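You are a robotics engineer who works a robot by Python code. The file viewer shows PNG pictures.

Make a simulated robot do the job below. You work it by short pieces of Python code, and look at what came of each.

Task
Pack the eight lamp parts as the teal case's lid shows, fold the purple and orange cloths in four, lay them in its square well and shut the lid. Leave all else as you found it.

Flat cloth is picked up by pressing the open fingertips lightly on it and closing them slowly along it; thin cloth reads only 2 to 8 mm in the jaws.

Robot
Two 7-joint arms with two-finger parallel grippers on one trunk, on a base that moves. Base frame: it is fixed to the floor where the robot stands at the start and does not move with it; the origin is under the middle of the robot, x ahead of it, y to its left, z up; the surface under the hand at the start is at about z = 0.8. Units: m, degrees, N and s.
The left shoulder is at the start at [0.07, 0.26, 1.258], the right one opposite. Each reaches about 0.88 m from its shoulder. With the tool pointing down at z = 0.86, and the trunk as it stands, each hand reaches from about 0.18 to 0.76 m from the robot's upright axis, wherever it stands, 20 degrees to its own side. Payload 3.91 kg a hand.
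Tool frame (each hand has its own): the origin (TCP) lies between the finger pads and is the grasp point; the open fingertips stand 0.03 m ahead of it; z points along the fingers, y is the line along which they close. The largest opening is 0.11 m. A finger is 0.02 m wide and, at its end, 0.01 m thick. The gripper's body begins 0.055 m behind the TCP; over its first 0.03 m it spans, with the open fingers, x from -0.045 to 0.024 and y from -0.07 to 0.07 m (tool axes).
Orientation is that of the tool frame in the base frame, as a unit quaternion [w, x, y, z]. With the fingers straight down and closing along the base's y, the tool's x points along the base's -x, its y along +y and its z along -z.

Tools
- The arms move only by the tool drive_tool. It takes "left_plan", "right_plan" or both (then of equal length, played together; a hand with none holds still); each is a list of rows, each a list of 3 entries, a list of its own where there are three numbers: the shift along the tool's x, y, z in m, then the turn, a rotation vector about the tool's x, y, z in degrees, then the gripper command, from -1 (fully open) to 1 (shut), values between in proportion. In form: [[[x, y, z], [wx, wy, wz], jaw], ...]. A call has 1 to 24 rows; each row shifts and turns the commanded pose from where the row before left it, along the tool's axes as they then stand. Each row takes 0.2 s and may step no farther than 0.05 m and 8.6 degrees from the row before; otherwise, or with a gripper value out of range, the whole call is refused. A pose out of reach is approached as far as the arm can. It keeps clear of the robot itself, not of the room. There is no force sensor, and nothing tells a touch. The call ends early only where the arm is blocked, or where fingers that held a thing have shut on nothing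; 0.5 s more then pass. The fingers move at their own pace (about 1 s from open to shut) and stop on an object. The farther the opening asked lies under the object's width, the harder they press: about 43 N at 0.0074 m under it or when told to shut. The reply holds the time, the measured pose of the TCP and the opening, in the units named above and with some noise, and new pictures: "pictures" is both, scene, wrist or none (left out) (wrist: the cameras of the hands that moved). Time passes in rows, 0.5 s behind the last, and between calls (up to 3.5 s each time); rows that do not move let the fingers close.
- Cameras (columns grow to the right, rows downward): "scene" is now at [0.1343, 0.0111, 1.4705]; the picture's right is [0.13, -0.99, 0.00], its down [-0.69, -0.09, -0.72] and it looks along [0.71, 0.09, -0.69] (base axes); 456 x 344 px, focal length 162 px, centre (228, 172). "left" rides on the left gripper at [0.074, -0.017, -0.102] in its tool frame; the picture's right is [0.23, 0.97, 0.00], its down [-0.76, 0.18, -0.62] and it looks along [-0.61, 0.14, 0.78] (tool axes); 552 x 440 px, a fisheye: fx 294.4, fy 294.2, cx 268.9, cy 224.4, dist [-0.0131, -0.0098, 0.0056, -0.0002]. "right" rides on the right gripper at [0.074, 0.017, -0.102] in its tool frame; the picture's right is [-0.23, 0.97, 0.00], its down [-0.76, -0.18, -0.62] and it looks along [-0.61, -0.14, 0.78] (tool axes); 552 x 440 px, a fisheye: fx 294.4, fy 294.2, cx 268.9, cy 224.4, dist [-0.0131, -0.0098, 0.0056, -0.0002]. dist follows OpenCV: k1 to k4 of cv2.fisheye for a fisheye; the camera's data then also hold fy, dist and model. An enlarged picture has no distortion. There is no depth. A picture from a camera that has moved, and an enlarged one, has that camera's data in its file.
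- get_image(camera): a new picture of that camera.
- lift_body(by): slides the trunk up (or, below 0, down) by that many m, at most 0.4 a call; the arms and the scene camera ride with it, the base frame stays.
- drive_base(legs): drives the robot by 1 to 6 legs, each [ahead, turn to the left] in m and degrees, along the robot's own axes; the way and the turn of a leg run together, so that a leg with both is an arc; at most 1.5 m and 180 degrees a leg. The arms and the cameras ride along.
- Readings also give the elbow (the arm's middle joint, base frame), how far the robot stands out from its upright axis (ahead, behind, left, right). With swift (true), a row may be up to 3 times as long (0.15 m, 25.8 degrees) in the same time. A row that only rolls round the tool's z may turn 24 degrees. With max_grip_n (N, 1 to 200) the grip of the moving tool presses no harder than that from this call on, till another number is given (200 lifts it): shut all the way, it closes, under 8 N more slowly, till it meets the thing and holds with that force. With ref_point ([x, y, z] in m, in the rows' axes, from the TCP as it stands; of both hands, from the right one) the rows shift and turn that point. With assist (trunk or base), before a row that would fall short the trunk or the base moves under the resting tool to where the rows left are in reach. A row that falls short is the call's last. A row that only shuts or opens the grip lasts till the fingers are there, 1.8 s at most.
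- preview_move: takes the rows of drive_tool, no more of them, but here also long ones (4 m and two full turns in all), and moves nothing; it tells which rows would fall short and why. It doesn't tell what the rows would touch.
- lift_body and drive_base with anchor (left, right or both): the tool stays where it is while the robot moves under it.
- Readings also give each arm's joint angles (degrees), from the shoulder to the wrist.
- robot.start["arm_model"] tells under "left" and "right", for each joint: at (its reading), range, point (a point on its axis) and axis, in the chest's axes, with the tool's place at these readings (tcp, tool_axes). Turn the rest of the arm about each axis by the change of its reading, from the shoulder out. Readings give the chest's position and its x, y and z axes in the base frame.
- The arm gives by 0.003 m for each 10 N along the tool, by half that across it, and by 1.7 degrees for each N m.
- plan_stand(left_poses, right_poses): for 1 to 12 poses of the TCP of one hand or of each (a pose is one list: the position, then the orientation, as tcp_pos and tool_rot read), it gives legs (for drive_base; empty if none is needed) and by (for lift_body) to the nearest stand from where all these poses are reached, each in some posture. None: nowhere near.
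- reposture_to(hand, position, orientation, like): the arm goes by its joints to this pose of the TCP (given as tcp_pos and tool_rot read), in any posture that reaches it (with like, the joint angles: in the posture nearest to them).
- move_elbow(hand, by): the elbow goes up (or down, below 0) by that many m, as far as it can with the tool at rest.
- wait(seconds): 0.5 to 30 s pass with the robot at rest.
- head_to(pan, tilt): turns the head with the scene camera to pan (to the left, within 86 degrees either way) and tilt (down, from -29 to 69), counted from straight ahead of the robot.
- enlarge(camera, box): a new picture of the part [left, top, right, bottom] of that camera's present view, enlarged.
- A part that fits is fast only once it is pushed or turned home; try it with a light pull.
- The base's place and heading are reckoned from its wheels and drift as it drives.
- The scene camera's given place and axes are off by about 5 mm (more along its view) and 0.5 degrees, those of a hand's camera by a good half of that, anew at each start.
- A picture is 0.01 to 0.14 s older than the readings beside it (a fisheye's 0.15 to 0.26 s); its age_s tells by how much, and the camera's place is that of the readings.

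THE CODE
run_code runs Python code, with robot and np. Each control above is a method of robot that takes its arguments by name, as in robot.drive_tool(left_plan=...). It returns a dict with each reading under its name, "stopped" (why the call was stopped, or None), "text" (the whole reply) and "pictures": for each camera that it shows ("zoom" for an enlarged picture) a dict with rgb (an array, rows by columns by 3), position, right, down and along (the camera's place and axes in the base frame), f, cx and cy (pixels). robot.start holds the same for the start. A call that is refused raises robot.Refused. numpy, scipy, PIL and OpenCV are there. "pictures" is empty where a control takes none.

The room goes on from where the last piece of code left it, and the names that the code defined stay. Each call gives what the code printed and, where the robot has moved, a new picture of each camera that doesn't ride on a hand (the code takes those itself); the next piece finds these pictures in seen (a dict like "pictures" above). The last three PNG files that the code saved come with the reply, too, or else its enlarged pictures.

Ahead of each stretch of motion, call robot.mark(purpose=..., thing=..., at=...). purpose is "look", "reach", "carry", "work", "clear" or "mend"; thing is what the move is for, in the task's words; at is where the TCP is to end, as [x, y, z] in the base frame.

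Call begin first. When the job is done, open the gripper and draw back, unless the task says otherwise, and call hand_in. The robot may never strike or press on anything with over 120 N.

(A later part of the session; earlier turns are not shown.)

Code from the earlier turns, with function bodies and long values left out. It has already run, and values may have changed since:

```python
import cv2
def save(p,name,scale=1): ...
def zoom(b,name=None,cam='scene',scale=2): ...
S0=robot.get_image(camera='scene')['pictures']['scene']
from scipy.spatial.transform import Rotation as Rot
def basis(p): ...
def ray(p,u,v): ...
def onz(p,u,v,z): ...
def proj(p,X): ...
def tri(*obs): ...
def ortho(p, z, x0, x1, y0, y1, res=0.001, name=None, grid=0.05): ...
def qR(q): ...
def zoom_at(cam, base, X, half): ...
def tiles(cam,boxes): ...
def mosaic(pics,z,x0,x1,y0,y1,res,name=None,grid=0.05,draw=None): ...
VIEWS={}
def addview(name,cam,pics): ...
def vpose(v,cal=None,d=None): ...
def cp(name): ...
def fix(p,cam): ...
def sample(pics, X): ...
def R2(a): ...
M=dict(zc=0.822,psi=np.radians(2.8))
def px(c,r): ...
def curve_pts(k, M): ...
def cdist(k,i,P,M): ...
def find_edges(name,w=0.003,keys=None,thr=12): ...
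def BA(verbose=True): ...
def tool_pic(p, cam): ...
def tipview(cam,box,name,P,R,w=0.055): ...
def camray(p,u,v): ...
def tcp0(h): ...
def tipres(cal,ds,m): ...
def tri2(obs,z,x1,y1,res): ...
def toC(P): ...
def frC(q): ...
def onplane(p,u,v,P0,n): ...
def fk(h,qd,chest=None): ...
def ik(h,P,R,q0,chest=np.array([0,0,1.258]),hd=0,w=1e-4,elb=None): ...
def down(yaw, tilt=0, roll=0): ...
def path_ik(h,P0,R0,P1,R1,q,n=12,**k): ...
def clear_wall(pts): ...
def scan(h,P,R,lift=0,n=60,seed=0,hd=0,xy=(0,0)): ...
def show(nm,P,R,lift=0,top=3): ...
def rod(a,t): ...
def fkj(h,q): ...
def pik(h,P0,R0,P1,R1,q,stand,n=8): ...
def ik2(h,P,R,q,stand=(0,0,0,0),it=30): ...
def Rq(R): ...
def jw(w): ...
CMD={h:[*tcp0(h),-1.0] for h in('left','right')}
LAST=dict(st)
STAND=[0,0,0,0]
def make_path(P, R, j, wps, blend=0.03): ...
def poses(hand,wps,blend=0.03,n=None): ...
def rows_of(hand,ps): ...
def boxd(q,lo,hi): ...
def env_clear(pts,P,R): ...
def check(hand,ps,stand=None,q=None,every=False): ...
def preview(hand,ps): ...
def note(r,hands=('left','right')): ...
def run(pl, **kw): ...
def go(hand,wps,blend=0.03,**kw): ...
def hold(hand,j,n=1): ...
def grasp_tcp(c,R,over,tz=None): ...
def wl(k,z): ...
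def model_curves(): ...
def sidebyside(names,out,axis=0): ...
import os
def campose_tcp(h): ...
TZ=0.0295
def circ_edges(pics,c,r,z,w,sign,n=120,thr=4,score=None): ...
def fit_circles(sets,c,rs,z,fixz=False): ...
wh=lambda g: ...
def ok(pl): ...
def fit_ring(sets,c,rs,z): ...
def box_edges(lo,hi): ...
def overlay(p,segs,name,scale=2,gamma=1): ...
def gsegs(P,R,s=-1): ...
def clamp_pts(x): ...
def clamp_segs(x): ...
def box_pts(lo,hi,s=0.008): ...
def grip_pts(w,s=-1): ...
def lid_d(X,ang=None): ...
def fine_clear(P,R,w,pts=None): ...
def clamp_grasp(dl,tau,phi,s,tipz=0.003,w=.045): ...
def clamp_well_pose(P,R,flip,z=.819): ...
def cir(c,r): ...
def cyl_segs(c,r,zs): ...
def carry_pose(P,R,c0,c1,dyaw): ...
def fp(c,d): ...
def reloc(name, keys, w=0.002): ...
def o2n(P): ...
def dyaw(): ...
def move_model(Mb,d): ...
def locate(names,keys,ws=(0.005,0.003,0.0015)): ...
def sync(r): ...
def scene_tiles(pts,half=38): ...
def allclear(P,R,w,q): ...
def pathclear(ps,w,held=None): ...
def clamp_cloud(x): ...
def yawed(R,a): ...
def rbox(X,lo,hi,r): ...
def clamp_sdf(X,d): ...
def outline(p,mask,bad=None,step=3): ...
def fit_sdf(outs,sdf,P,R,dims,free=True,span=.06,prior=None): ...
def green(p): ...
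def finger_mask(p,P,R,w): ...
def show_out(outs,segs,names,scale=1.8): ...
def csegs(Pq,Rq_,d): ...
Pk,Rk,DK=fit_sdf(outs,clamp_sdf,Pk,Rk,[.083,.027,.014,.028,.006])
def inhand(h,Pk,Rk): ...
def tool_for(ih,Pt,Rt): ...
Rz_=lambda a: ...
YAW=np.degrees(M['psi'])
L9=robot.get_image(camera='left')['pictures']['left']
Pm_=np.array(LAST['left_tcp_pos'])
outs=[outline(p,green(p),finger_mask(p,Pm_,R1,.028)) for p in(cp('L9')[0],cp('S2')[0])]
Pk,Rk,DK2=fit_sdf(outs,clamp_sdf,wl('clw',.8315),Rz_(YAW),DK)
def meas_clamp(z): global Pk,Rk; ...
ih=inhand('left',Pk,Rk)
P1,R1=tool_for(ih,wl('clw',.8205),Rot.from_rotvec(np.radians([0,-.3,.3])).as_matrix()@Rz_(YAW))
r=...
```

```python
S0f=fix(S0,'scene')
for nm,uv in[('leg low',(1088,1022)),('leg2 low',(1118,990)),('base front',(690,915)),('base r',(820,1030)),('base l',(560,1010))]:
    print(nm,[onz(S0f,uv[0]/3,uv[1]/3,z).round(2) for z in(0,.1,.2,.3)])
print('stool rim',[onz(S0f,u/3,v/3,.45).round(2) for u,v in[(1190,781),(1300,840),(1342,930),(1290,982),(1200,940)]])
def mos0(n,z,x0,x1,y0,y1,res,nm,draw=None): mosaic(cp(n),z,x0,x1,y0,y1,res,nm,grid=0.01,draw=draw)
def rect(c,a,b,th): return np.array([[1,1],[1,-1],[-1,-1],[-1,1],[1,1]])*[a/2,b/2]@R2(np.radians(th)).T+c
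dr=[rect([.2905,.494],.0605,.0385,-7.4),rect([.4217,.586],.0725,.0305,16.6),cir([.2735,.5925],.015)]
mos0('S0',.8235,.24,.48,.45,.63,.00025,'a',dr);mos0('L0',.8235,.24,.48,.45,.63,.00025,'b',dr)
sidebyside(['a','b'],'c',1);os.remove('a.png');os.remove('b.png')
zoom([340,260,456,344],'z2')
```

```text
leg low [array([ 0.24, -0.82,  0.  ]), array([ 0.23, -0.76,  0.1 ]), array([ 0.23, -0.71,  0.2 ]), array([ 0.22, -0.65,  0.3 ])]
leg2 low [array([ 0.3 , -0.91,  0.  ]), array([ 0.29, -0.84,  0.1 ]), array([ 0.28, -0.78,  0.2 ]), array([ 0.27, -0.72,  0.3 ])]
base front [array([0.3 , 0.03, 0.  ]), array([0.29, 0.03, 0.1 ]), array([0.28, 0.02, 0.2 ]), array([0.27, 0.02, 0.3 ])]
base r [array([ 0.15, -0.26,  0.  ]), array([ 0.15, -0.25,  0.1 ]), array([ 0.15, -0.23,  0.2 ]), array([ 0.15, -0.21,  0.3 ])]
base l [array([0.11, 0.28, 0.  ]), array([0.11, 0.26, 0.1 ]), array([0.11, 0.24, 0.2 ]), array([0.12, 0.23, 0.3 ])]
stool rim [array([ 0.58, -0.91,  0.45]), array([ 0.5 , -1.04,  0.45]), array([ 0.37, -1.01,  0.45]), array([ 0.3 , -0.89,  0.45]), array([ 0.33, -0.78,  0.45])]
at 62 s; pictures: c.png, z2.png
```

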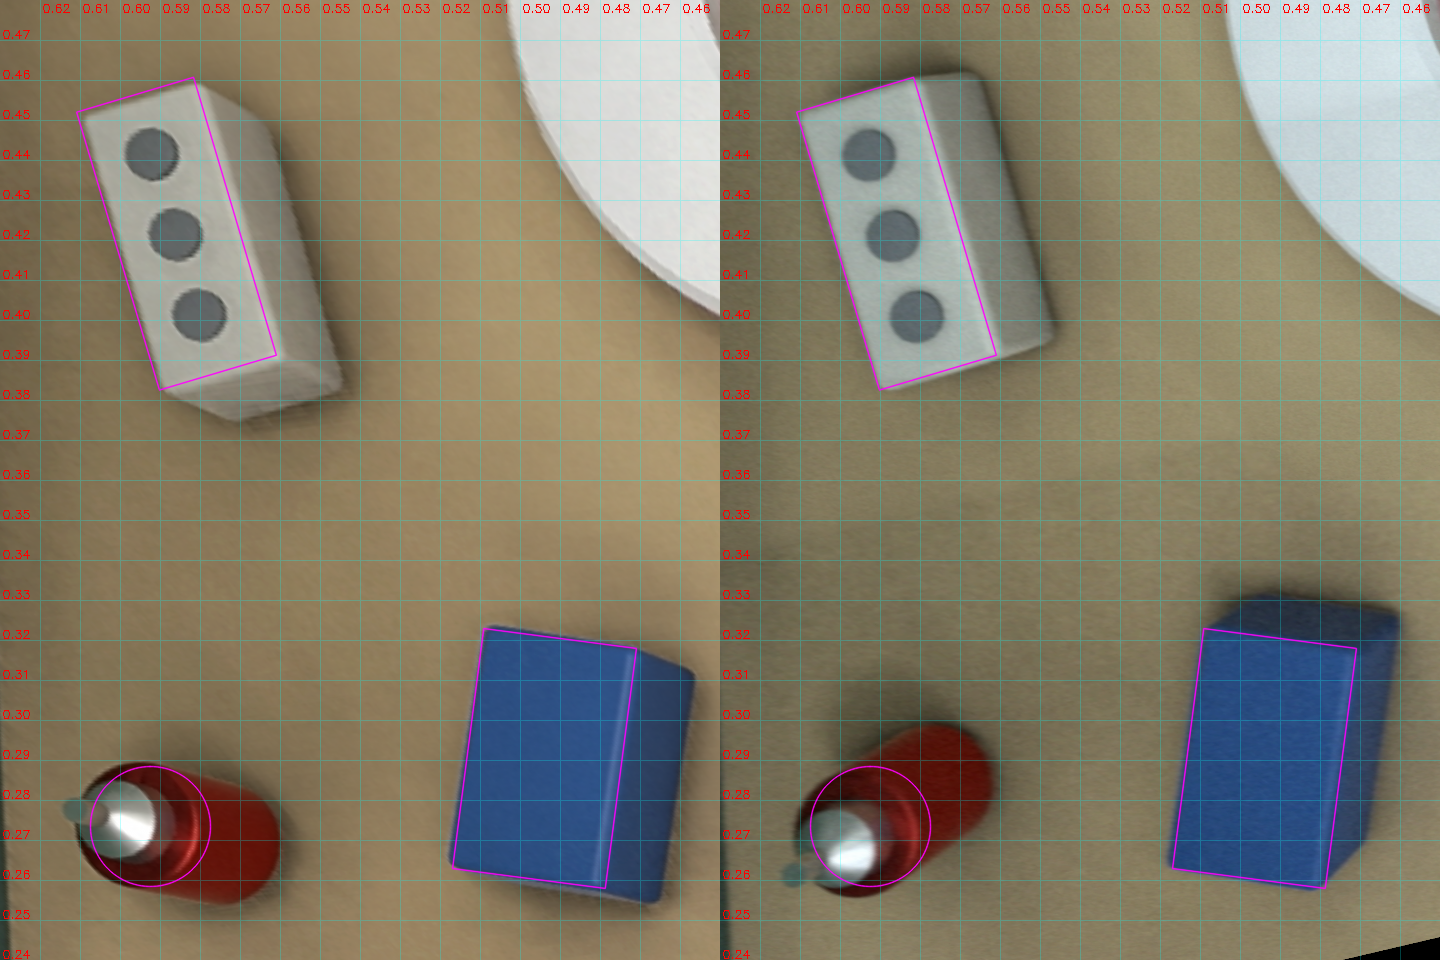

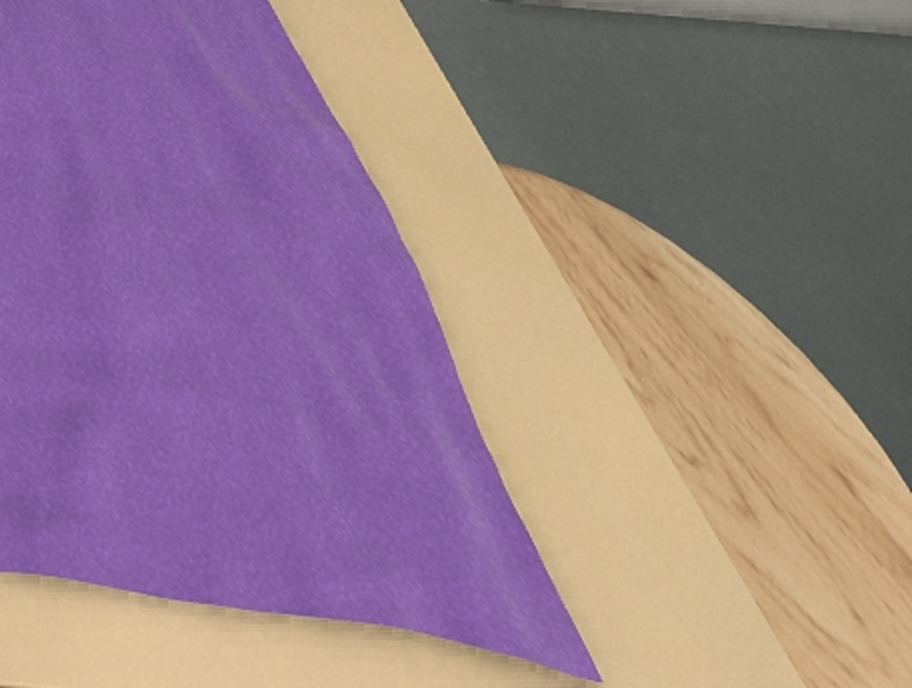

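```python
def tip_pose(tip,R): return np.array(tip)-R[:,2]*TZ,R
def wroll(R,ax_,a): return rod(np.array(ax_,float),np.radians(a))@R
TG=[('joint','left',*tip_pose([.2735,.593,.815],down(60,18))),('jointw','left',*tip_pose([.512,.153,.832],down(-20,18))),
('rem','left',*tip_pose([.4215,.586,.814],down(106.6,20))),('remw','left',*tip_pose([.369,-.097,.832],down(-87,20))),
('bat','left',*tip_pose([.2905,.494,.813],down(-97.4))),('batw','left',*tip_pose([.357,.051,.83],down(-87))),
('nearL','left',*tip_pose([.30,-.275,.802],down(-87))),('nearR','right',*tip_pose([.31,-.5,.802],down(93))),
('farL','left',*tip_pose([.53,-.27,.81],wroll(down(-87),[0,1,0],45))),('farR','right',*tip_pose([.54,-.49,.81],wroll(down(93),[0,1,0],45))),
('orL','left',*tip_pose([.59,-.265,.802],down(-87))),('orR','right',*tip_pose([.6,-.485,.802],down(93))),
('f2a','right',*tip_pose([.485,-.5,.802],down(3))),('f2b','right',*tip_pose([.48,-.27,.815],wroll(down(183),[1,0,0],-40))),
('f2aa','right',*tip_pose([.485,-.5,.802],down(183))),
('f2c','right',*tip_pose([.48,-.27,.802],down(183))),('f2d','right',*tip_pose([.485,-.5,.815],wroll(down(183),[1,0,0],40))),
('stack','left',*tip_pose([.485,-.38,.802],down(-177))),('sq','left',*tip_pose([.53,-.01,.81],down(-177)))]
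def best_ik(h,P,R,sd):
    o=[]
    for j7 in(-120,-20,60,140):
        q=np.array([88,25,-120,80,-55,15,j7],float)
        q,e,pts=ik2(h,P,R,q,sd,it=70);o.append((e,q,pts))
        if e<2e-4 and abs(q[6])<165: break
    return min(o,key=lambda t:t[0])
print(wroll(down(-87),[0,1,0],45)[:,2],wroll(down(183),[1,0,0],-40)[:,2])
for sd in[(0,-.26,0,-.1),(.04,-.26,0,-.1),(.04,-.30,0,-.12)]:
    print(sd)
    for nm,h,P,R in TG:
        e,q,pts=best_ik(h,P,R,sd);c=env_clear(pts,P,R);print('  ',nm,'%.3f'%e,q.round(),'lid %.3f lw %.3f'%(c['lid'],c['lwall']),pts[3].round(2))
```

```text
[-0.7071  0.     -0.7071] [ 0.     -0.6428 -0.766 ]
(0, -0.26, 0, -0.1)
   joint 0.000 [  99.   99. -111.   68.  -63.   -6.  120.] lid 0.406 lw 0.012 [0.04 0.38 1.14]
   jointw 0.000 [ 89.  66. -99. 111. -65. -11. 112.] lid 0.103 lw 0.232 [0.25 0.33 1.15]
   rem 0.000 [  83.   53. -133.   13.  -65.   26.  170.] lid 0.227 lw 0.048 [0.31 0.29 1.11]
   remw 0.000 [ 83.  43. -93. 137. -68. -11.  93.] lid 0.220 lw 0.334 [0.36 0.24 1.12]
   bat 0.000 [  98.   92. -110.   71.  -79.    3.  -28.] lid 0.331 lw 0.039 [0.09 0.38 1.15]
   batw 0.000 [ 100.   50. -114.  139.  -74.   -8.   89.] lid 0.227 lw 0.297 [0.33 0.27 1.19]
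   nearL 0.000 [  89.  -10. -104.  122.  -79.   -8.  134.] lid 0.197 lw 0.622 [ 0.44 -0.09  1.15]
   nearR 0.012 [ 110.   22. -145.  142.  -43.  -18.   99.] lid 0.394 lw 1.097 [ 0.41 -0.64  1.26]
   farL 0.044 [  75.  -13. -145.   15.   70.  113. -170.] lid 0.003 lw 0.630 [ 0.41 -0.1   1.04]
   farR 0.043 [  93.    2. -145.   47.  -82.   64.   27.] lid 0.220 lw 1.056 [ 0.45 -0.52  1.15]
   orL 0.000 [  89.   -9. -105.   51.  -78.    8.   64.] lid 0.049 lw 0.621 [ 0.44 -0.09  1.14]
   orR 0.000 [ 86.  23. -96.  73. -82.  -1.  47.] lid 0.261 lw 1.098 [ 0.43 -0.64  1.13]
   f2a 0.000 [ 87.  35. -98. 108. -82.  -5. 159.] lid 0.289 lw 1.095 [ 0.4  -0.71  1.14]
   f2b 0.056 [  99.  -21. -125.   77.  -82.   18.   -1.] lid 0.066 lw 0.771 [ 0.41 -0.36  1.2 ]
   f2aa 0.000 [  92.   34. -107.  109.  -74.   -3.  -19.] lid 0.298 lw 1.095 [ 0.4  -0.71  1.16]
   f2c 0.000 [  89.    1. -101.   90.  -79.   -1.   -4.] lid 0.104 lw 0.865 [ 0.45 -0.5   1.14]
   f2d 0.000 [ 77.  57. -94. 104. -49.  18. -45.] lid 0.366 lw 1.166 [ 0.29 -0.82  1.11]
   stack 0.000 [  87.  -20. -100.   60.  -81.    2.   -6.] lid 0.188 lw 0.656 [ 0.41 -0.16  1.13]
   sq 0.000 [  93.   33. -106.   97.  -76.    0.  -23.] lid 0.018 lw 0.395 [0.4  0.18 1.16]
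(0.04, -0.26, 0, -0.1)
   joint 0.000 [ -64.  124.  -65.   77.   43.    6. -170.] lid 0.350 lw 0.012 [0.29 0.33 1.23]
   jointw 0.000 [  90.   71. -101.  119.  -65.  -13.  115.] lid 0.103 lw 0.220 [0.26 0.35 1.15]
   rem 0.000 [  84.   69. -101.   35.  -73.   -7.  165.] lid 0.227 lw 0.048 [0.27 0.34 1.13]
   remw 0.006 [ 113.   29. -145.  142.  -24.  -18.   93.] lid 0.220 lw 0.409 [0.43 0.17 1.27]
   bat 0.000 [  98.   98. -107.   76.  -81.    1.  -29.] lid 0.331 lw 0.039 [0.09 0.38 1.15]
   batw 0.015 [ 117.   41. -145.  142.  -51.  -11.   89.] lid 0.227 lw 0.336 [0.38 0.24 1.27]
   nearL 0.000 [  90.  -14. -105.  127.  -78.   -9.  144.] lid 0.169 lw 0.639 [ 0.47 -0.12  1.15]
   nearR 0.039 [ 108.   21. -145.  142.  -43.  -16.   99.] lid 0.394 lw 1.095 [ 0.46 -0.64  1.24]
   farL 0.018 [  75.  -13. -145.   20.   69.  113. -170.] lid -0.024 lw 0.633 [ 0.45 -0.11  1.04]
   farR 0.021 [  93.    3. -145.   53.  -82.   64.   30.] lid 0.212 lw 1.054 [ 0.49 -0.52  1.15]
   orL 0.000 [  89.   -5. -102.   67.  -78.    4.   75.] lid 0.049 lw 0.608 [ 0.48 -0.06  1.14]
   orR 0.000 [ 86.  28. -96.  86. -82.  -3.  56.] lid 0.261 lw 1.098 [ 0.46 -0.67  1.13]
   f2a 0.000 [  88.   37. -100.  118.  -81.   -7.  167.] lid 0.289 lw 1.095 [ 0.43 -0.72  1.14]
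   f2b 0.053 [ 100.  -21. -122.   84.  -82.   19.    6.] lid 0.066 lw 0.770 [ 0.45 -0.36  1.2 ]
   f2aa 0.000 [  93.   36. -108.  118.  -74.   -6.  -12.] lid 0.298 lw 1.095 [ 0.43 -0.72  1.16]
   f2c 0.000 [  89.    1. -101.  100.  -79.   -3.    5.] lid 0.104 lw 0.865 [ 0.49 -0.5   1.14]
   f2d 0.000 [ 77.  62. -96. 112. -46.  14. -43.] lid 0.366 lw 1.166 [ 0.31 -0.84  1.11]
   stack 0.000 [ 87. -19. -99.  72. -82.  -1.   4.] lid 0.177 lw 0.653 [ 0.46 -0.15  1.13]
   sq 0.000 [  93.   35. -106.  108.  -75.   -2.  -15.] lid 0.018 lw 0.380 [0.44 0.2  1.17]
(0.04, -0.3, 0, -0.12)
   joint 0.000 [ -58.  119.  -65.   66.   39.   16. -170.] lid 0.376 lw 0.012 [0.25 0.3  1.21]
   jointw 0.000 [  94.   75. -100.  115.  -67.   -8.  109.] lid 0.103 lw 0.248 [0.24 0.32 1.14]
   rem 0.002 [  83.   56. -144.    9.  -60.   38.  170.] lid 0.226 lw 0.048 [0.33 0.26 1.08]
   remw 0.013 [ 118.   39. -145.  142.  -29.  -10.   86.] lid 0.220 lw 0.387 [0.39 0.19 1.26]
   bat 0.000 [ 77.  94. -86.  62. -82.   5. -39.] lid 0.331 lw 0.039 [0.12 0.34 1.14]
   batw 0.013 [ 123.   52. -145.  142.  -57.   -5.   81.] lid 0.227 lw 0.322 [0.33 0.25 1.25]
   nearL 0.000 [  95.  -10. -105.  136.  -76.   -8.  148.] lid 0.165 lw 0.666 [ 0.48 -0.14  1.16]
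   nearR 0.040 [ 113.    8. -145.  142.  -36.  -11.  109.] lid 0.389 lw 1.081 [ 0.47 -0.59  1.27]
   farL 0.010 [  79.   -8. -145.   28.   71.  113. -170.] lid -0.030 lw 0.657 [ 0.47 -0.11  1.04]
   farR 0.020 [  95.   -1. -145.   54.  -82.   68.   33.] lid 0.214 lw 1.056 [ 0.49 -0.54  1.15]
   orL 0.000 [  91.    2. -102.   76.  -79.    4.   77.] lid 0.049 lw 0.626 [ 0.49 -0.06  1.14]
   orR 0.000 [ 90.  23. -98.  86. -82.   0.  61.] lid 0.261 lw 1.098 [ 0.47 -0.68  1.13]
   f2a 0.008 [ 89.  32. -98. 117. -82.  -3. 170.] lid 0.289 lw 1.095 [ 0.45 -0.73  1.13]
   f2b 0.072 [ 102.  -21. -118.   83.  -82.   19.    6.] lid 0.066 lw 0.796 [ 0.45 -0.4   1.19]
   f2aa 0.000 [  95.   30. -106.  119.  -76.   -3.   -5.] lid 0.298 lw 1.095 [ 0.45 -0.72  1.16]
   f2c 0.000 [ 90.  -4. -99.  94. -81.  -0.   6.] lid 0.104 lw 0.865 [ 0.48 -0.5   1.14]
   f2d 0.000 [ 79.  58. -94. 116. -47.  11. -36.] lid 0.366 lw 1.166 [ 0.33 -0.86  1.09]
   stack 0.000 [ 90. -12. -98.  83. -82.   1.   8.] lid 0.161 lw 0.672 [ 0.47 -0.15  1.13]
   sq 0.000 [  96.   41. -107.  109.  -76.    0.  -20.] lid 0.018 lw 0.388 [0.41 0.19 1.16]
at 62 s; pictures: none, as the robot has not moved
```

```python
p=fix(L9,'left')
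for nm,uv in[('box',(580,480)),('box',(545,492)),('shelf leg',(840,530)),('shelf leg',(715,550)),('left thing',(105,348)),('left wall foot',(20,480)),('right of column',(320,505))]: print(nm,onz(p,uv[0]/2,uv[1]/2,0).round(2))
zoom([140,170,400,320],'z1',cam='left');zoom([0,130,160,300],'z2',cam='left',scale=1.5)
for sd in[(.02,-.24,0,0),(.02,-.24,0,-.06),(.0,-.22,0,0),(.0,-.22,0,-.06)]:
    print(sd);P0_=np.array([.40,0.05,.95]);R0_=down(-87);e,q0_,_=best_ik('left',P0_,R0_,sd)
    for nm,h,P,R in TG[:6]+[('rem2','left',*tip_pose([.4215,.586,.814],down(-73.4,-30))),('joint2','left',*tip_pose([.2735,.593,.815],down(-90,-30)))]:
        q=q0_;Pa,Ra=P0_,R0_
        if nm in('rem','joint'):
            Pa,Ra=np.array([.40,.35,.93]),down(0,10);q,e,pts=pik('left',P0_,R0_,Pa,Ra,q,sd,12)
        q,e,pts=pik('left',Pa,Ra,P,R,q,sd,14);print('  ',nm,'%.3f'%e,q.round(),'elbow clr %.3f'%(0.5115-toC(pts[3])[1]-.085),'grip clr %.3f'%fine_clear(P,R,.09 if nm[0]!='j' else .045)['lwall'])
```

```text
box [-1.78 -1.26  0.  ]
box [-2.07 -1.23  0.  ]
shelf leg [-1.35 -2.66  0.  ]
shelf leg [-2.22 -2.5   0.  ]
left thing [-2.05  1.09 -0.  ]
left wall foot [-10.8    5.84   0.  ]
right of column [-3.83 -0.21 -0.  ]
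(0.02, -0.24, 0, 0)
   joint 0.000 [  93.   95. -134.   72.  -37.   -1.  132.] elbow clr 0.159 grip clr 0.032
   jointw 0.000 [  81.   63. -110.  109.  -47.  -19.  109.] elbow clr 0.225 grip clr 0.434
   rem 0.000 [  68.   57. -103.   21.  -61.    5.  168.] elbow clr 0.248 grip clr 0.052
   remw 0.000 [  76.   38. -109.  129.  -53.  -25.   83.] elbow clr 0.342 grip clr 0.596
   bat 0.000 [  89.   90. -125.   76.  -54.    8.  -18.] elbow clr 0.162 grip clr 0.047
   batw 0.000 [  83.   45. -117.  132.  -68.  -25.   86.] elbow clr 0.303 grip clr 0.497
   rem2 0.000 [  78.   58. -130.   42.  -54.    1.   12.] elbow clr 0.238 grip clr 0.041
   joint2 0.000 [  88.   90. -132.   79.  -42.  -22.   -9.] elbow clr 0.161 grip clr 0.024
(0.02, -0.24, 0, -0.06)
   joint 0.000 [ 110.  103. -124.   74.  -59.  -10.  121.] elbow clr 0.162 grip clr 0.032
   jointw 0.000 [  91.   65. -111.  114.  -55.  -16.  115.] elbow clr 0.218 grip clr 0.434
   rem 0.000 [  78.   65. -100.   34.  -69.   -5.  169.] elbow clr 0.218 grip clr 0.052
   remw 0.000 [  85.   38. -107.  137.  -58.  -20.   93.] elbow clr 0.343 grip clr 0.596
   bat 0.000 [ 102.   95. -121.   79.  -72.    2.  -23.] elbow clr 0.159 grip clr 0.047
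   batw 0.000 [  92.   46. -115.  140.  -73.  -17.   94.] elbow clr 0.299 grip clr 0.497
   rem2 0.000 [  92.   63. -137.   51.  -60.   -2.   12.] elbow clr 0.221 grip clr 0.041
   joint2 0.000 [  96.   98. -121.   84.  -58.  -27.  -15.] elbow clr 0.159 grip clr 0.024
(0.0, -0.22, 0, 0)
   joint 0.000 [  88.   94. -128.   76.  -38.   -4.  136.] elbow clr 0.138 grip clr 0.032
   jointw 0.000 [  81.   59. -108.  106.  -49.  -19.  111.] elbow clr 0.221 grip clr 0.434
   rem 0.000 [ 68.  56. -96.  22. -64.  -2. 167.] elbow clr 0.232 grip clr 0.052
   remw 0.000 [  76.   35. -108.  125.  -53.  -23.   83.] elbow clr 0.341 grip clr 0.596
   bat 0.000 [  88.   88. -124.   79.  -55.    6.  -14.] elbow clr 0.142 grip clr 0.047
   batw 0.000 [  84.   41. -116.  129.  -69.  -22.   87.] elbow clr 0.303 grip clr 0.497
   rem2 0.000 [  79.   56. -130.   42.  -56.    0.   15.] elbow clr 0.228 grip clr 0.041
   joint2 0.000 [  87.   88. -130.   82.  -45.  -24.   -5.] elbow clr 0.142 grip clr 0.024
(0.0, -0.22, 0, -0.06)
   joint 0.000 [ 105.  101. -122.   79.  -58.  -11.  127.] elbow clr 0.139 grip clr 0.032
   jointw 0.000 [  90.   60. -109.  112.  -56.  -16.  117.] elbow clr 0.214 grip clr 0.434
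   rem 0.000 [ 76.  63. -93.  35. -72. -10. 170.] elbow clr 0.203 grip clr 0.052
   remw 0.000 [  85.   35. -106.  132.  -58.  -18.   93.] elbow clr 0.342 grip clr 0.596
   bat 0.000 [ 101.   93. -120.   82.  -71.    2.  -18.] elbow clr 0.139 grip clr 0.047
   batw 0.000 [  92.   42. -113.  136.  -73.  -15.   95.] elbow clr 0.299 grip clr 0.497
   rem2 0.000 [  91.   60. -134.   51.  -62.   -3.   14.] elbow clr 0.210 grip clr 0.041
   joint2 0.000 [ 126.   99. -143.   86.  -66.  -33.  -14.] elbow clr 0.140 grip clr 0.024
at 62 s; pictures: z1.png, z2.png
```

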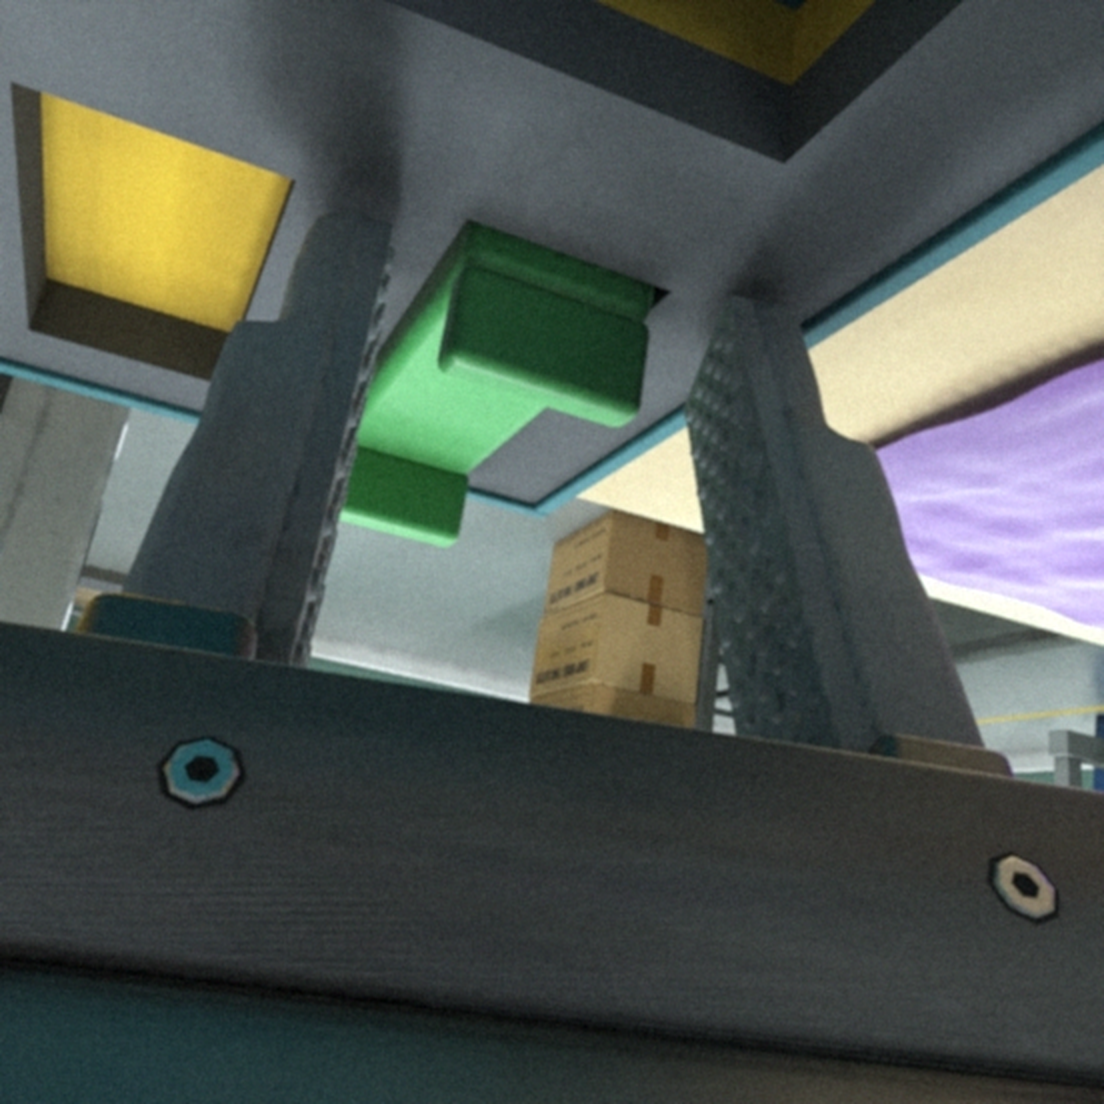

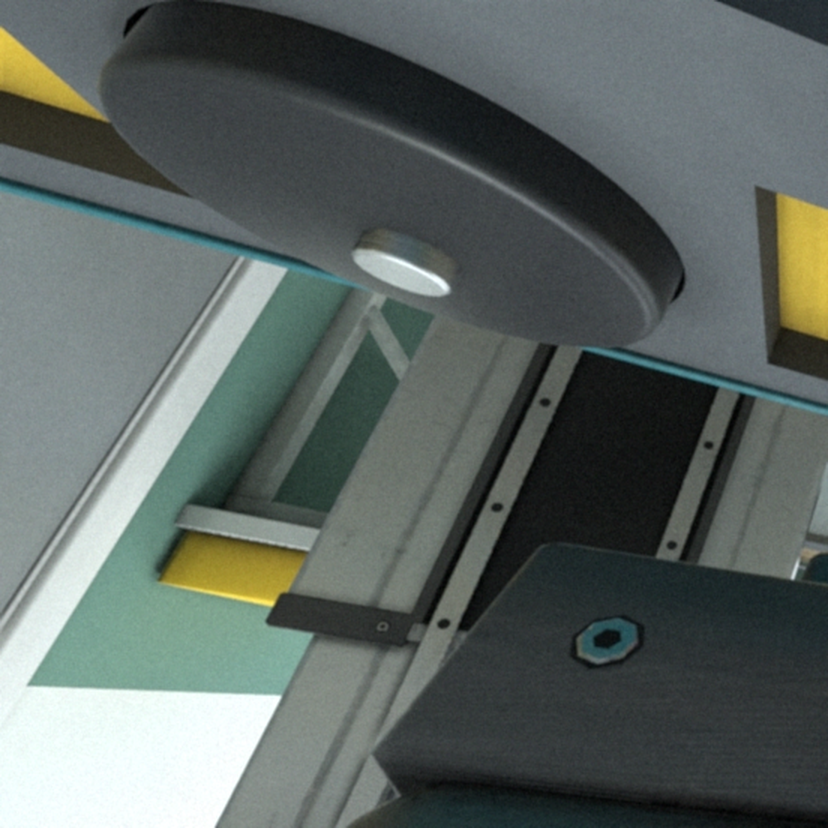

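```python
P,R=CMD['left'][:2];j=jw(.08)
ps=poses('left',[(P+[.012,.004,.045],R,jw(.044),.022),([.47,0.0,.955],down(-140,15),j,.048),([.48,.26,.97],down(-97),j,.048)],blend=.025);check('left',ps);ok({'left':ps})
robot.mark(purpose='clear',thing='clamp',at=[.48,.26,.97])
r=run({'left':ps});assert not r['stopped']
def drive(legs,settle=1.5):
    s0=list(STAND);old={h:[c.copy() for c in CMD[h][:2]] for h in CMD}
    r=robot.drive_base(legs=legs);print(r['text'] if r['stopped'] else 'driven')
    r=robot.wait(seconds=settle);note(r,[])
    Rz=rod([0,0,1],np.radians(STAND[2]-s0[2]))
    for h in CMD: CMD[h][:2]=[Rz@(old[h][0]-[s0[0],s0[1],0])+[STAND[0],STAND[1],0],Rz@old[h][1]]
    note(r);print(r['chest axes']);return r
robot.mark(purpose='reach',thing='battery',at=[.291,.494,.843])
r=drive([[-0.45,0],[0.237,-64.6],[0.237,64.6]])
```

```text
left 13 rows; ikerr 0.0001 q [ 101.   40. -113.  133.  -73.   -4.   84.] elbow [0.464 0.482 1.308] {'lid': 0.074, 'lwall': 0.095, 'bwall': 0.202, 'table': 0.055}
left tcp [0.4792 0.2615 0.9704] off mm [-0.8  1.5  0.4] deg [-0.24  0.1  -0.22] w 0.0799 q [103.1, 40.0, -115.7, 133.7, -70.4, -4.3, 83.5] elbow [0.463, 0.482, 1.317]
t 65.1 stopped: None out [0.65, 0.28, 0.56, 0.44] stand [ 0.0898 -0.0002 -0.0516  0.0024]
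driven
t 75.2 stopped: None out [0.65, 0.28, 0.56, 0.44] stand [ 0.014  -0.246   0.424   0.0025]
left tcp [0.4016 0.0187 0.9699] off mm [-0.4  1.3 -0.1] deg [-0.24  0.09 -0.28] w 0.0799 q [102.9, 40.0, -115.6, 133.5, -70.5, -4.3, 83.4] elbow [0.383, 0.239, 1.316]
right tcp [ 0.6139 -0.4984  1.2023] off mm [-0.1  0.2 -0.6] deg [-0.03  0.06 -0.07] w 0.11 q [128.8, 18.5, -129.5, 76.4, -75.2, 41.3, 140.3] elbow [0.384, -0.601, 1.475]
t 75.2 stopped: None out [0.65, 0.28, 0.56, 0.44] stand [ 0.014  -0.246   0.424   0.0025]
[[1.0, 0.0074, -0.0002], [-0.0074, 1.0, -0.0001], [0.0002, 0.0001, 1.0]]
at 75 s; pictures: scene
```

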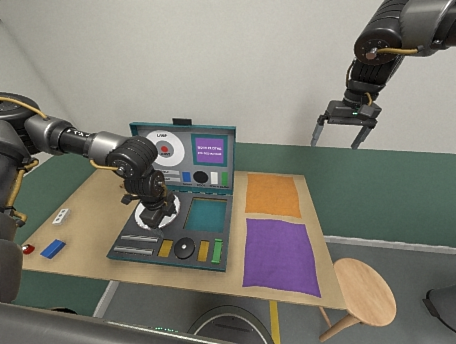

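```python
addview('S3','scene',scene_tiles([wl('sq',.83),wl('batw',.83),wl('remw',.83)],38))
mosaic(cp('S3'),M['zc'],0.28,0.66,-0.22,0.2,0.0005,'m_s',grid=0,draw=model_curves())
L10=robot.get_image(camera='left')['pictures']['left'];save(L10,'l1.png',1.5)
```

```text
at 75 s; pictures: m_s.png, l1.png
```

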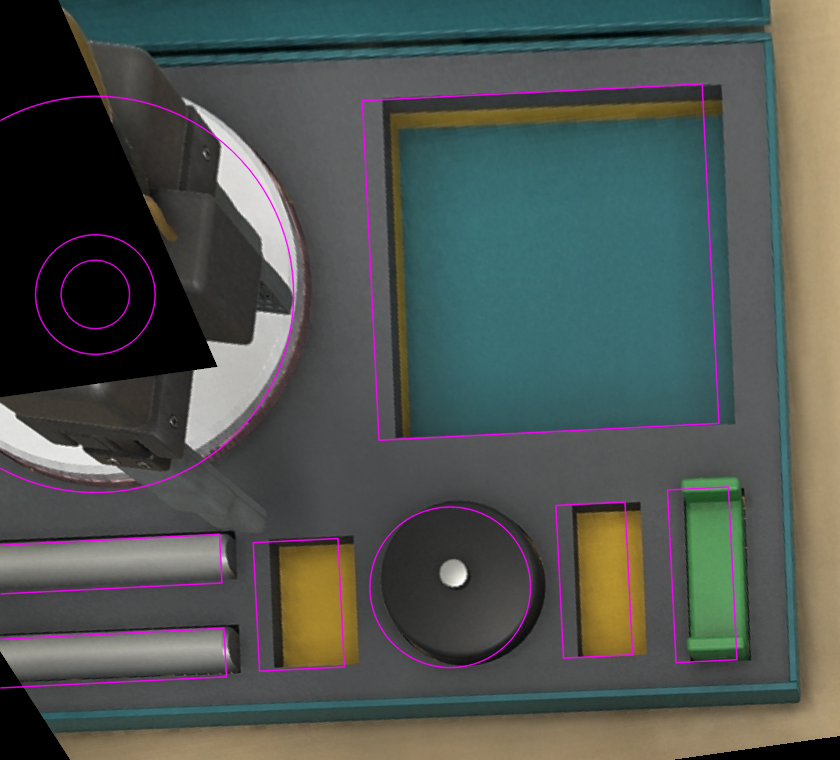

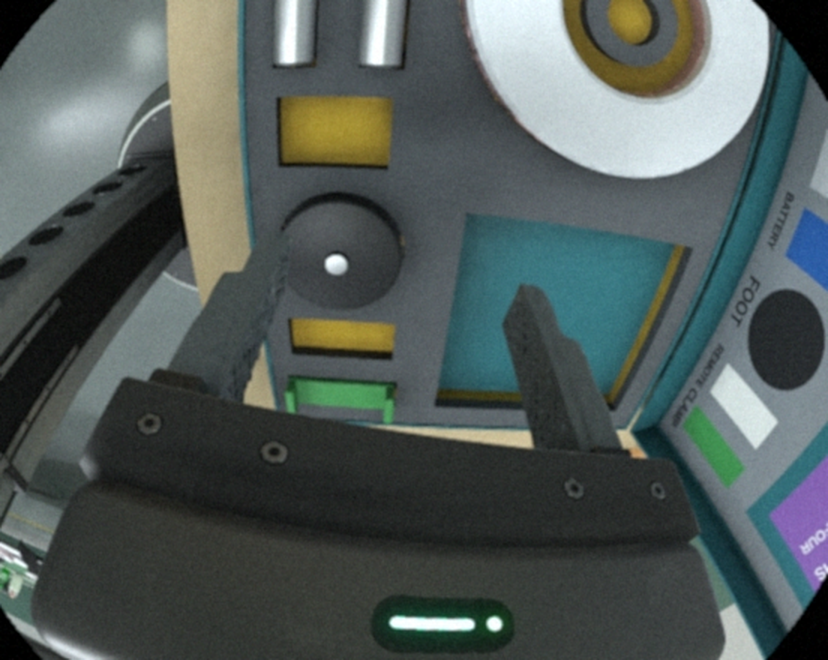

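```python
M.update(move_model(M,np.array([0.0012,-0.0092,np.radians(-0.4)])))
addview('L10','left',tiles('left',[(160,20,290,150),(170,170,300,290),(280,120,470,290),(350,0,470,90)]))
locate(['S3'],['sq','batw','remw']);locate(['S3','L10'],['sq','batw','remw','bin','bout'],ws=(.002,.0015))
YAW=np.degrees(M['psi'])
def obj(c): return o2n(np.r_[c,0])[:2]
cb,cr,cj=obj([.2905,.4942]),obj([.4215,.586]),obj([.2735,.593]);print(cb,cr,cj)
addview('S4','scene',scene_tiles([np.r_[cb,.82],np.r_[cr,.82],np.r_[cj,.82]],30))
mosaic(cp('S4'),.8235,.24,.48,.44,.63,.00025,'m_s',grid=0.01,draw=[rect(cb,.0605,.0385,-7.4+dyaw()),rect(cr,.0725,.0305,16.6+dyaw()),cir(cj,.015)])
```

```text
case moved by mm [ 3.63 -9.33] deg -0.592 [108] med mm 0.09
case moved by mm [ 3.95 -8.76] deg -0.618 [104, 146] med mm 0.30
[0.2981 0.4878] [0.4301 0.5782] [0.2822 0.5868]
at 75 s; pictures: m_s.png
```

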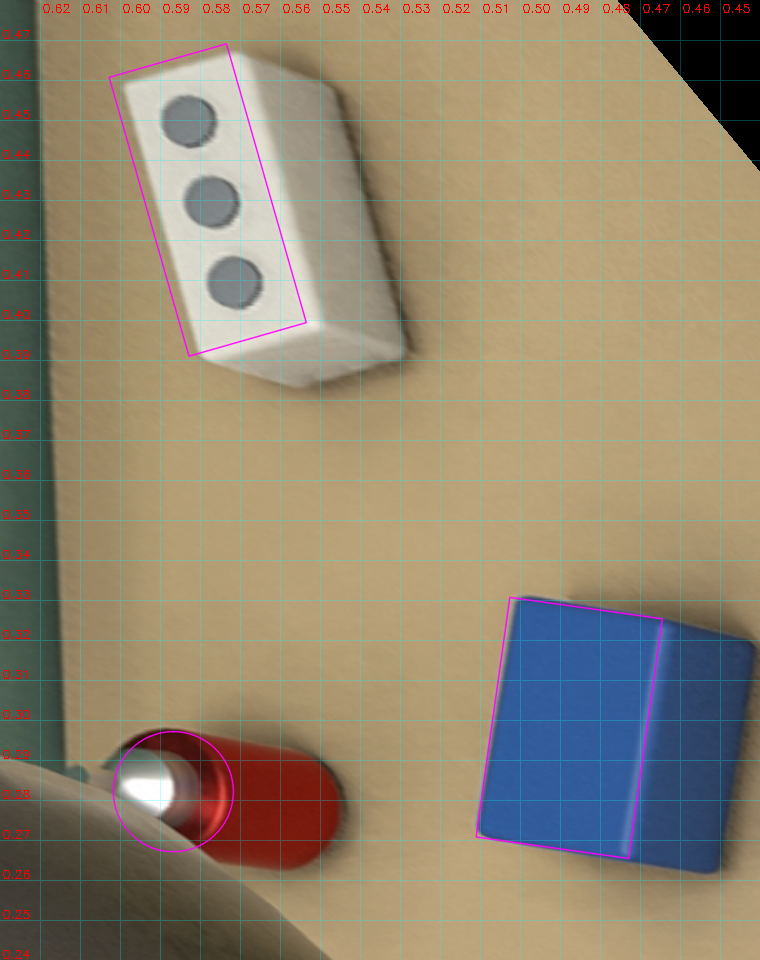

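```python
Rb=down(-97.4+dyaw());pb=np.r_[cb,.842];j=jw(.078)
ps=poses('left',[(pb+[0.005,-.02,.06],Rb,j,.048),(pb,Rb,j,.015)],blend=.03);check('left',ps);ok({'left':ps})
robot.mark(purpose='reach',thing='battery',at=[float(x) for x in pb])
r=run({'left':ps});r=run({'left':hold('left',1)},max_grip_n=22)
assert .056<r['left_grip_width']<.064 and not r['stopped']
Rp=down(YAW-90);P2=wl('batw',.878)
ps=poses('left',[(pb+[0.003,-.005,.062],Rb,1,.022),(P2+[-.003,.015,.03],Rp,1,.048),(P2,Rp,1,.016)],blend=.025);ps+=[ps[-1]];check('left',ps);ok({'left':ps})
robot.mark(purpose='carry',thing='battery',at=[float(x) for x in wl('batw',.859)])
r=run({'left':ps})
L11=robot.get_image(camera='left')['pictures']['left'];save(L11,'l1.png',2)
addview('S5','scene',scene_tiles([wl('batw',.84)]));save(VIEWS['S5']['pics'][0],'z2.png',2)
```

```text
left 15 rows; ikerr 0.0001 q [  96.   86. -135.   74.  -52.   10.  -17.] elbow [0.128 0.391 1.244] {'lid': 0.217, 'lwall': 0.039, 'bwall': 0.371, 'table': 0.067}
left tcp [0.2995 0.4888 0.8403] off mm [ 1.4  1.  -1.7] deg [-0.31  0.18 -0.26] w 0.077 q [88.3, 86.1, -126.7, 73.4, -52.9, 10.3, -18.0] elbow [0.1289, 0.391, 1.24]
t 78.6 stopped: None out [0.65, 0.28, 0.84, 0.44] stand [ 0.014  -0.2458  0.424   0.0017]
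left tcp [0.2997 0.4891 0.8401] off mm [ 1.6  1.3 -1.9] deg [-0.31  0.18 -0.26] w 0.0614 q [88.2, 86.0, -126.7, 73.2, -52.8, 10.4, -18.0] elbow [0.13, 0.391, 1.24]
t 79.9 stopped: None out [0.65, 0.28, 0.84, 0.44] stand [ 0.0139 -0.2459  0.424   0.0017]
left 16 rows; ikerr 0.0001 q [  88.   44. -119.  133.  -68.  -21.   87.] elbow [0.37  0.261 1.234] {'lid': 0.231, 'lwall': 0.04, 'bwall': 0.374, 'table': 0.078}
left tcp [0.3595 0.044  0.8769] off mm [-0.1  0.  -1.1] deg [-0.24  0.08 -0.02] w 0.0614 q [84.5, 45.4, -114.1, 132.6, -71.0, -21.4, 86.1] elbow [0.363, 0.266, 1.22]
t 83.4 stopped: None out [0.65, 0.28, 0.59, 0.44] stand [ 0.0142 -0.2464  0.424   0.002 ]
at 83 s; pictures: scene, l1.png, z2.png
```

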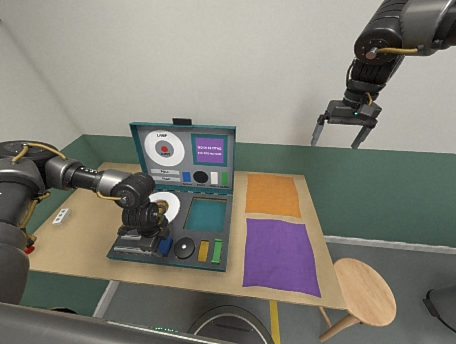

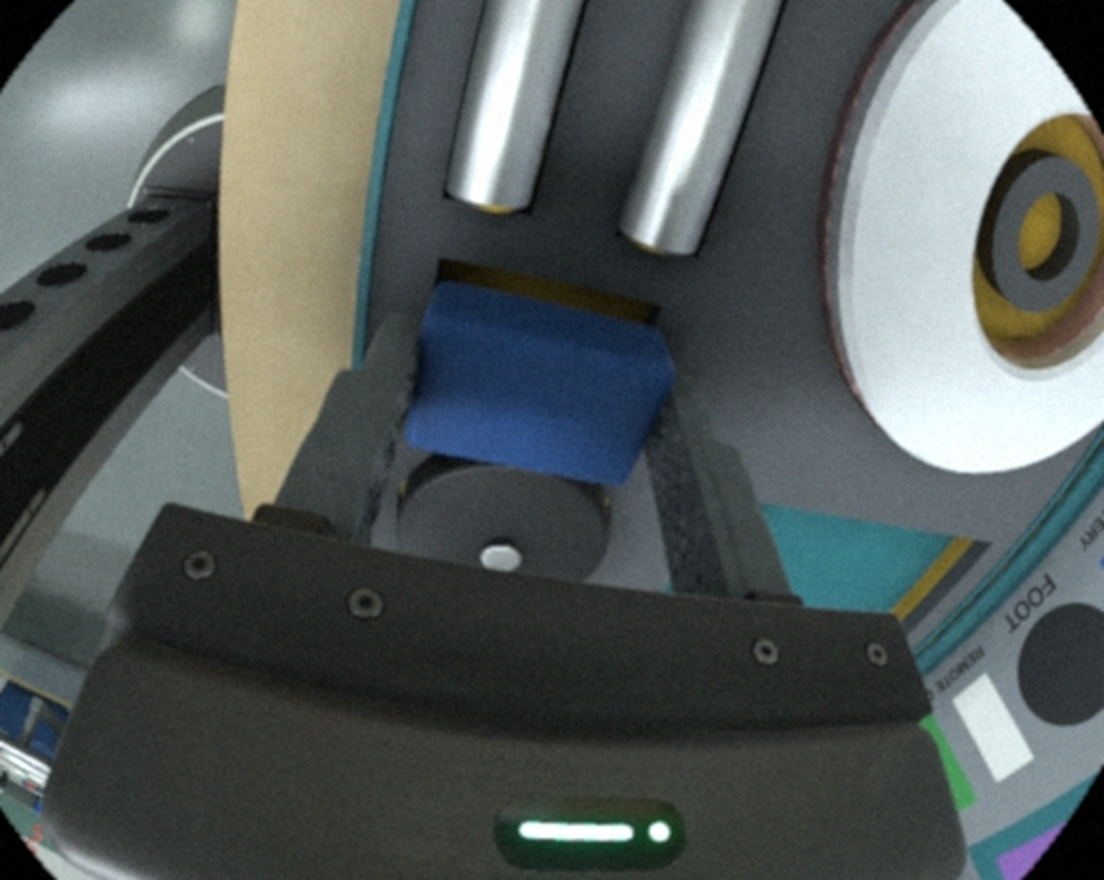

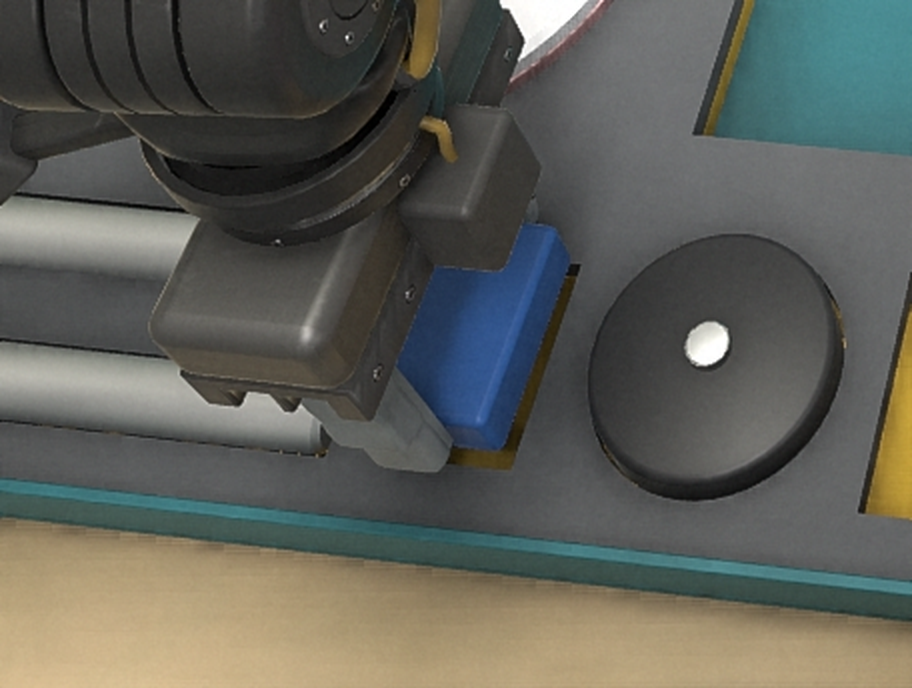

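```python
CMD['left'][1]=Rot.from_rotvec(np.radians([-.24,.09,-.15])).as_matrix()@CMD['left'][1];CMD['left'][0]=CMD['left'][0]+[-.0003,.0004,-.0006]
def box_sdf(X,d): return rbox(X,[-d[0]/2,-d[1]/2,0],[d[0]/2,d[1]/2,d[2]],.002)
def bsegs(Pq,Rq_,d): return [Pq+e@Rq_.T for e in box_edges([-d[0]/2,-d[1]/2,0],[d[0]/2,d[1]/2,d[2]])]
def blue(p):
    a=cv2.GaussianBlur(p['rgb'],(0,0),1).astype(float);return (a[...,2]>1.65*a[...,0])&(a[...,2]>1.3*a[...,1])&(a[...,2]>25)
def body_mask(p,P,R,w):
    m=finger_mask(p,P,R,w).astype(np.uint8)
    for lo,hi in [([-.025,-.057,-.109],[.025,.057,-.055]),([-.048,-.024,-.113],[-.024,.024,-.073])]:
        V=np.concatenate(box_edges(lo,hi));cv2.fillConvexPoly(m,cv2.convexHull(np.round(proj(p,P+V@R.T)).astype(np.int32)),1)
    return m>0
addview('L11','left',tiles('left',[(185,110,350,275),(200,40,370,140),(370,230,500,320),(470,60,552,170)]))
reloc('L11',['batw','sq','p1','p2','bin','bout'],0.003);reloc('S5',['batw','sq','remw'],0.002)
Pm_=np.array(LAST['left_tcp_pos']);R=CMD['left'][1]
pw,psn=cp('L11')[0],cp('S5')[0]
outs=[outline(pw,blue(pw),finger_mask(pw,Pm_,R,.0614)),outline(psn,blue(psn),body_mask(psn,Pm_,R,.0614))]
Pk,Rk,DB=fit_sdf(outs,box_sdf,wl('batw',.8387),Rz_(YAW),[.0618,.0395,.022]);print(DB,'off mm',(Pk-wl('batw',.8387))*1e3,'rot',Rot.from_matrix(Rk@Rz_(YAW).T).as_rotvec(degrees=True))
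show_out(outs,bsegs(Pk,Rk,DB),['a1','a2'])
```

```text
L11 106 shift mm [-0.03  0.97  0.01] [-0.08 -0.02 -0.01] med 0.2
S5 29 shift mm [-0.    0.28 -0.01] [ 0.01 -0.04  0.03] med 0.14
fit med mm 0.09 336 shift [ 0.3 -1.1  0.7] [ 0.5  0.3 -0.7]
[0.0613 0.0399 0.0226] off mm [ 0.3281 -1.0992  0.7309] rot [ 0.4862  0.2875 -0.6902]
at 83 s; pictures: a1.png, a2.png
```

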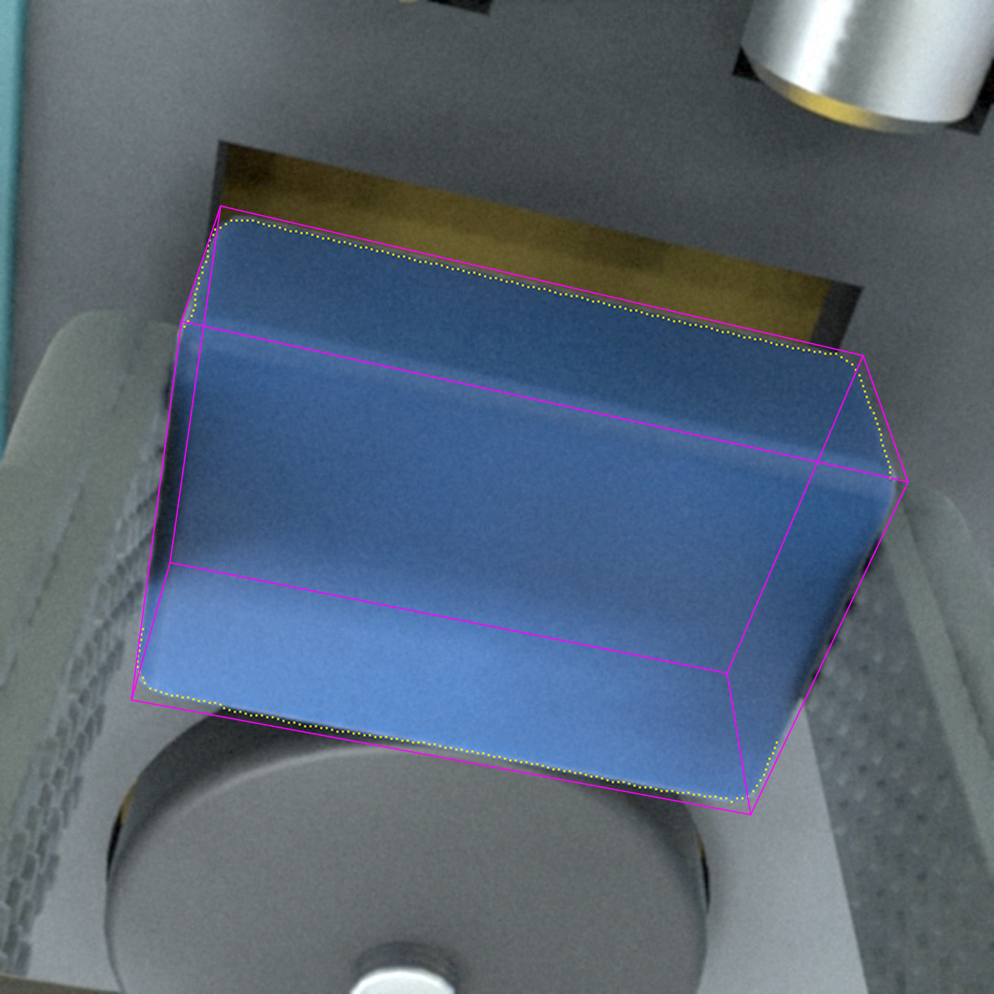

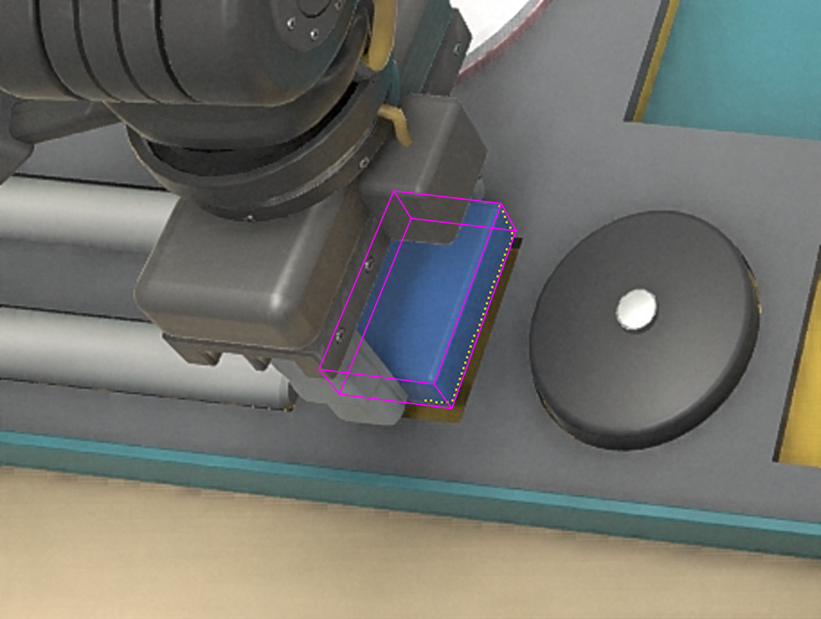

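```python
ih=inhand('left',Pk,Rk)
P1,R1=tool_for(ih,wl('batw',.8207),Rot.from_rotvec(np.radians([.2,.1,0])).as_matrix()@Rz_(YAW));print(P1-CMD['left'][0])
robot.mark(purpose='carry',thing='battery',at=[float(x) for x in P1])
r=run({'left':[(P1+[0,0,.012],R1,1),(P1+[0,0,.006],R1,1),(P1+[0,0,.0015],R1,1),(P1,R1,1)]})
if r['left_tcp_pos'][2]-P1[2]<0.003:
    robot.mark(purpose='clear',thing='battery',at=[float(x) for x in P1+[0,0,.05]])
    r=run({'left':[(P1,R1,jw(.078)),(P1+[0,0,.001],R1,jw(.078))]})
save(scene_tiles([wl('batw',.84)])[0],'z2.png',2)
def lean_grasp(c,ztop,R,depth,w):
    # pad's middle over c at mid contact height, lowest finger corner 'depth' under the top
    C=np.r_[c,ztop-depth*.4];lo=(grip_pts(w)[1]@R.T)[:,2].min();d=(ztop-depth-lo-C[2])/(-R[2,2]);return C-R[:,2]*d
for tl in(-22,-25,-28):
    Rr=down(-73.4+dyaw(),tl);pr=lean_grasp(cr,.8238,Rr,.0135,.09);print(tl,pr,fine_clear(pr,Rr,.09)['lwall'])
```

```text
[-0.0005  0.0013 -0.0187]
left tcp [0.3594 0.0463 0.8589] off mm [0.6 0.6 0.2] deg [-0.12  0.09 -0.08] w 0.0614 q [81.6, 46.2, -114.2, 130.1, -69.0, -23.5, 82.9] elbow [0.358, 0.27, 1.206]
t 84.6 stopped: None out [0.65, 0.28, 0.59, 0.44] stand [ 0.014 -0.246  0.424  0.002]
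left tcp [0.3588 0.0462 0.8596] off mm [-0.   0.5 -0.1] deg [-0.12  0.09 -0.08] w 0.0783 q [81.7, 46.2, -114.1, 130.3, -69.1, -23.5, 83.1] elbow [0.358, 0.27, 1.207]
t 85.7 stopped: None out [0.65, 0.28, 0.59, 0.44] stand [ 0.0139 -0.246   0.424   0.002 ]
-22 [0.4327 0.5693 0.8414] 0.018712663496588677
-25 [0.4331 0.5679 0.8413] 0.026431690902698535
-28 [0.4334 0.5666 0.841 ] 0.034318722901649334
at 86 s; pictures: scene, z2.png
```

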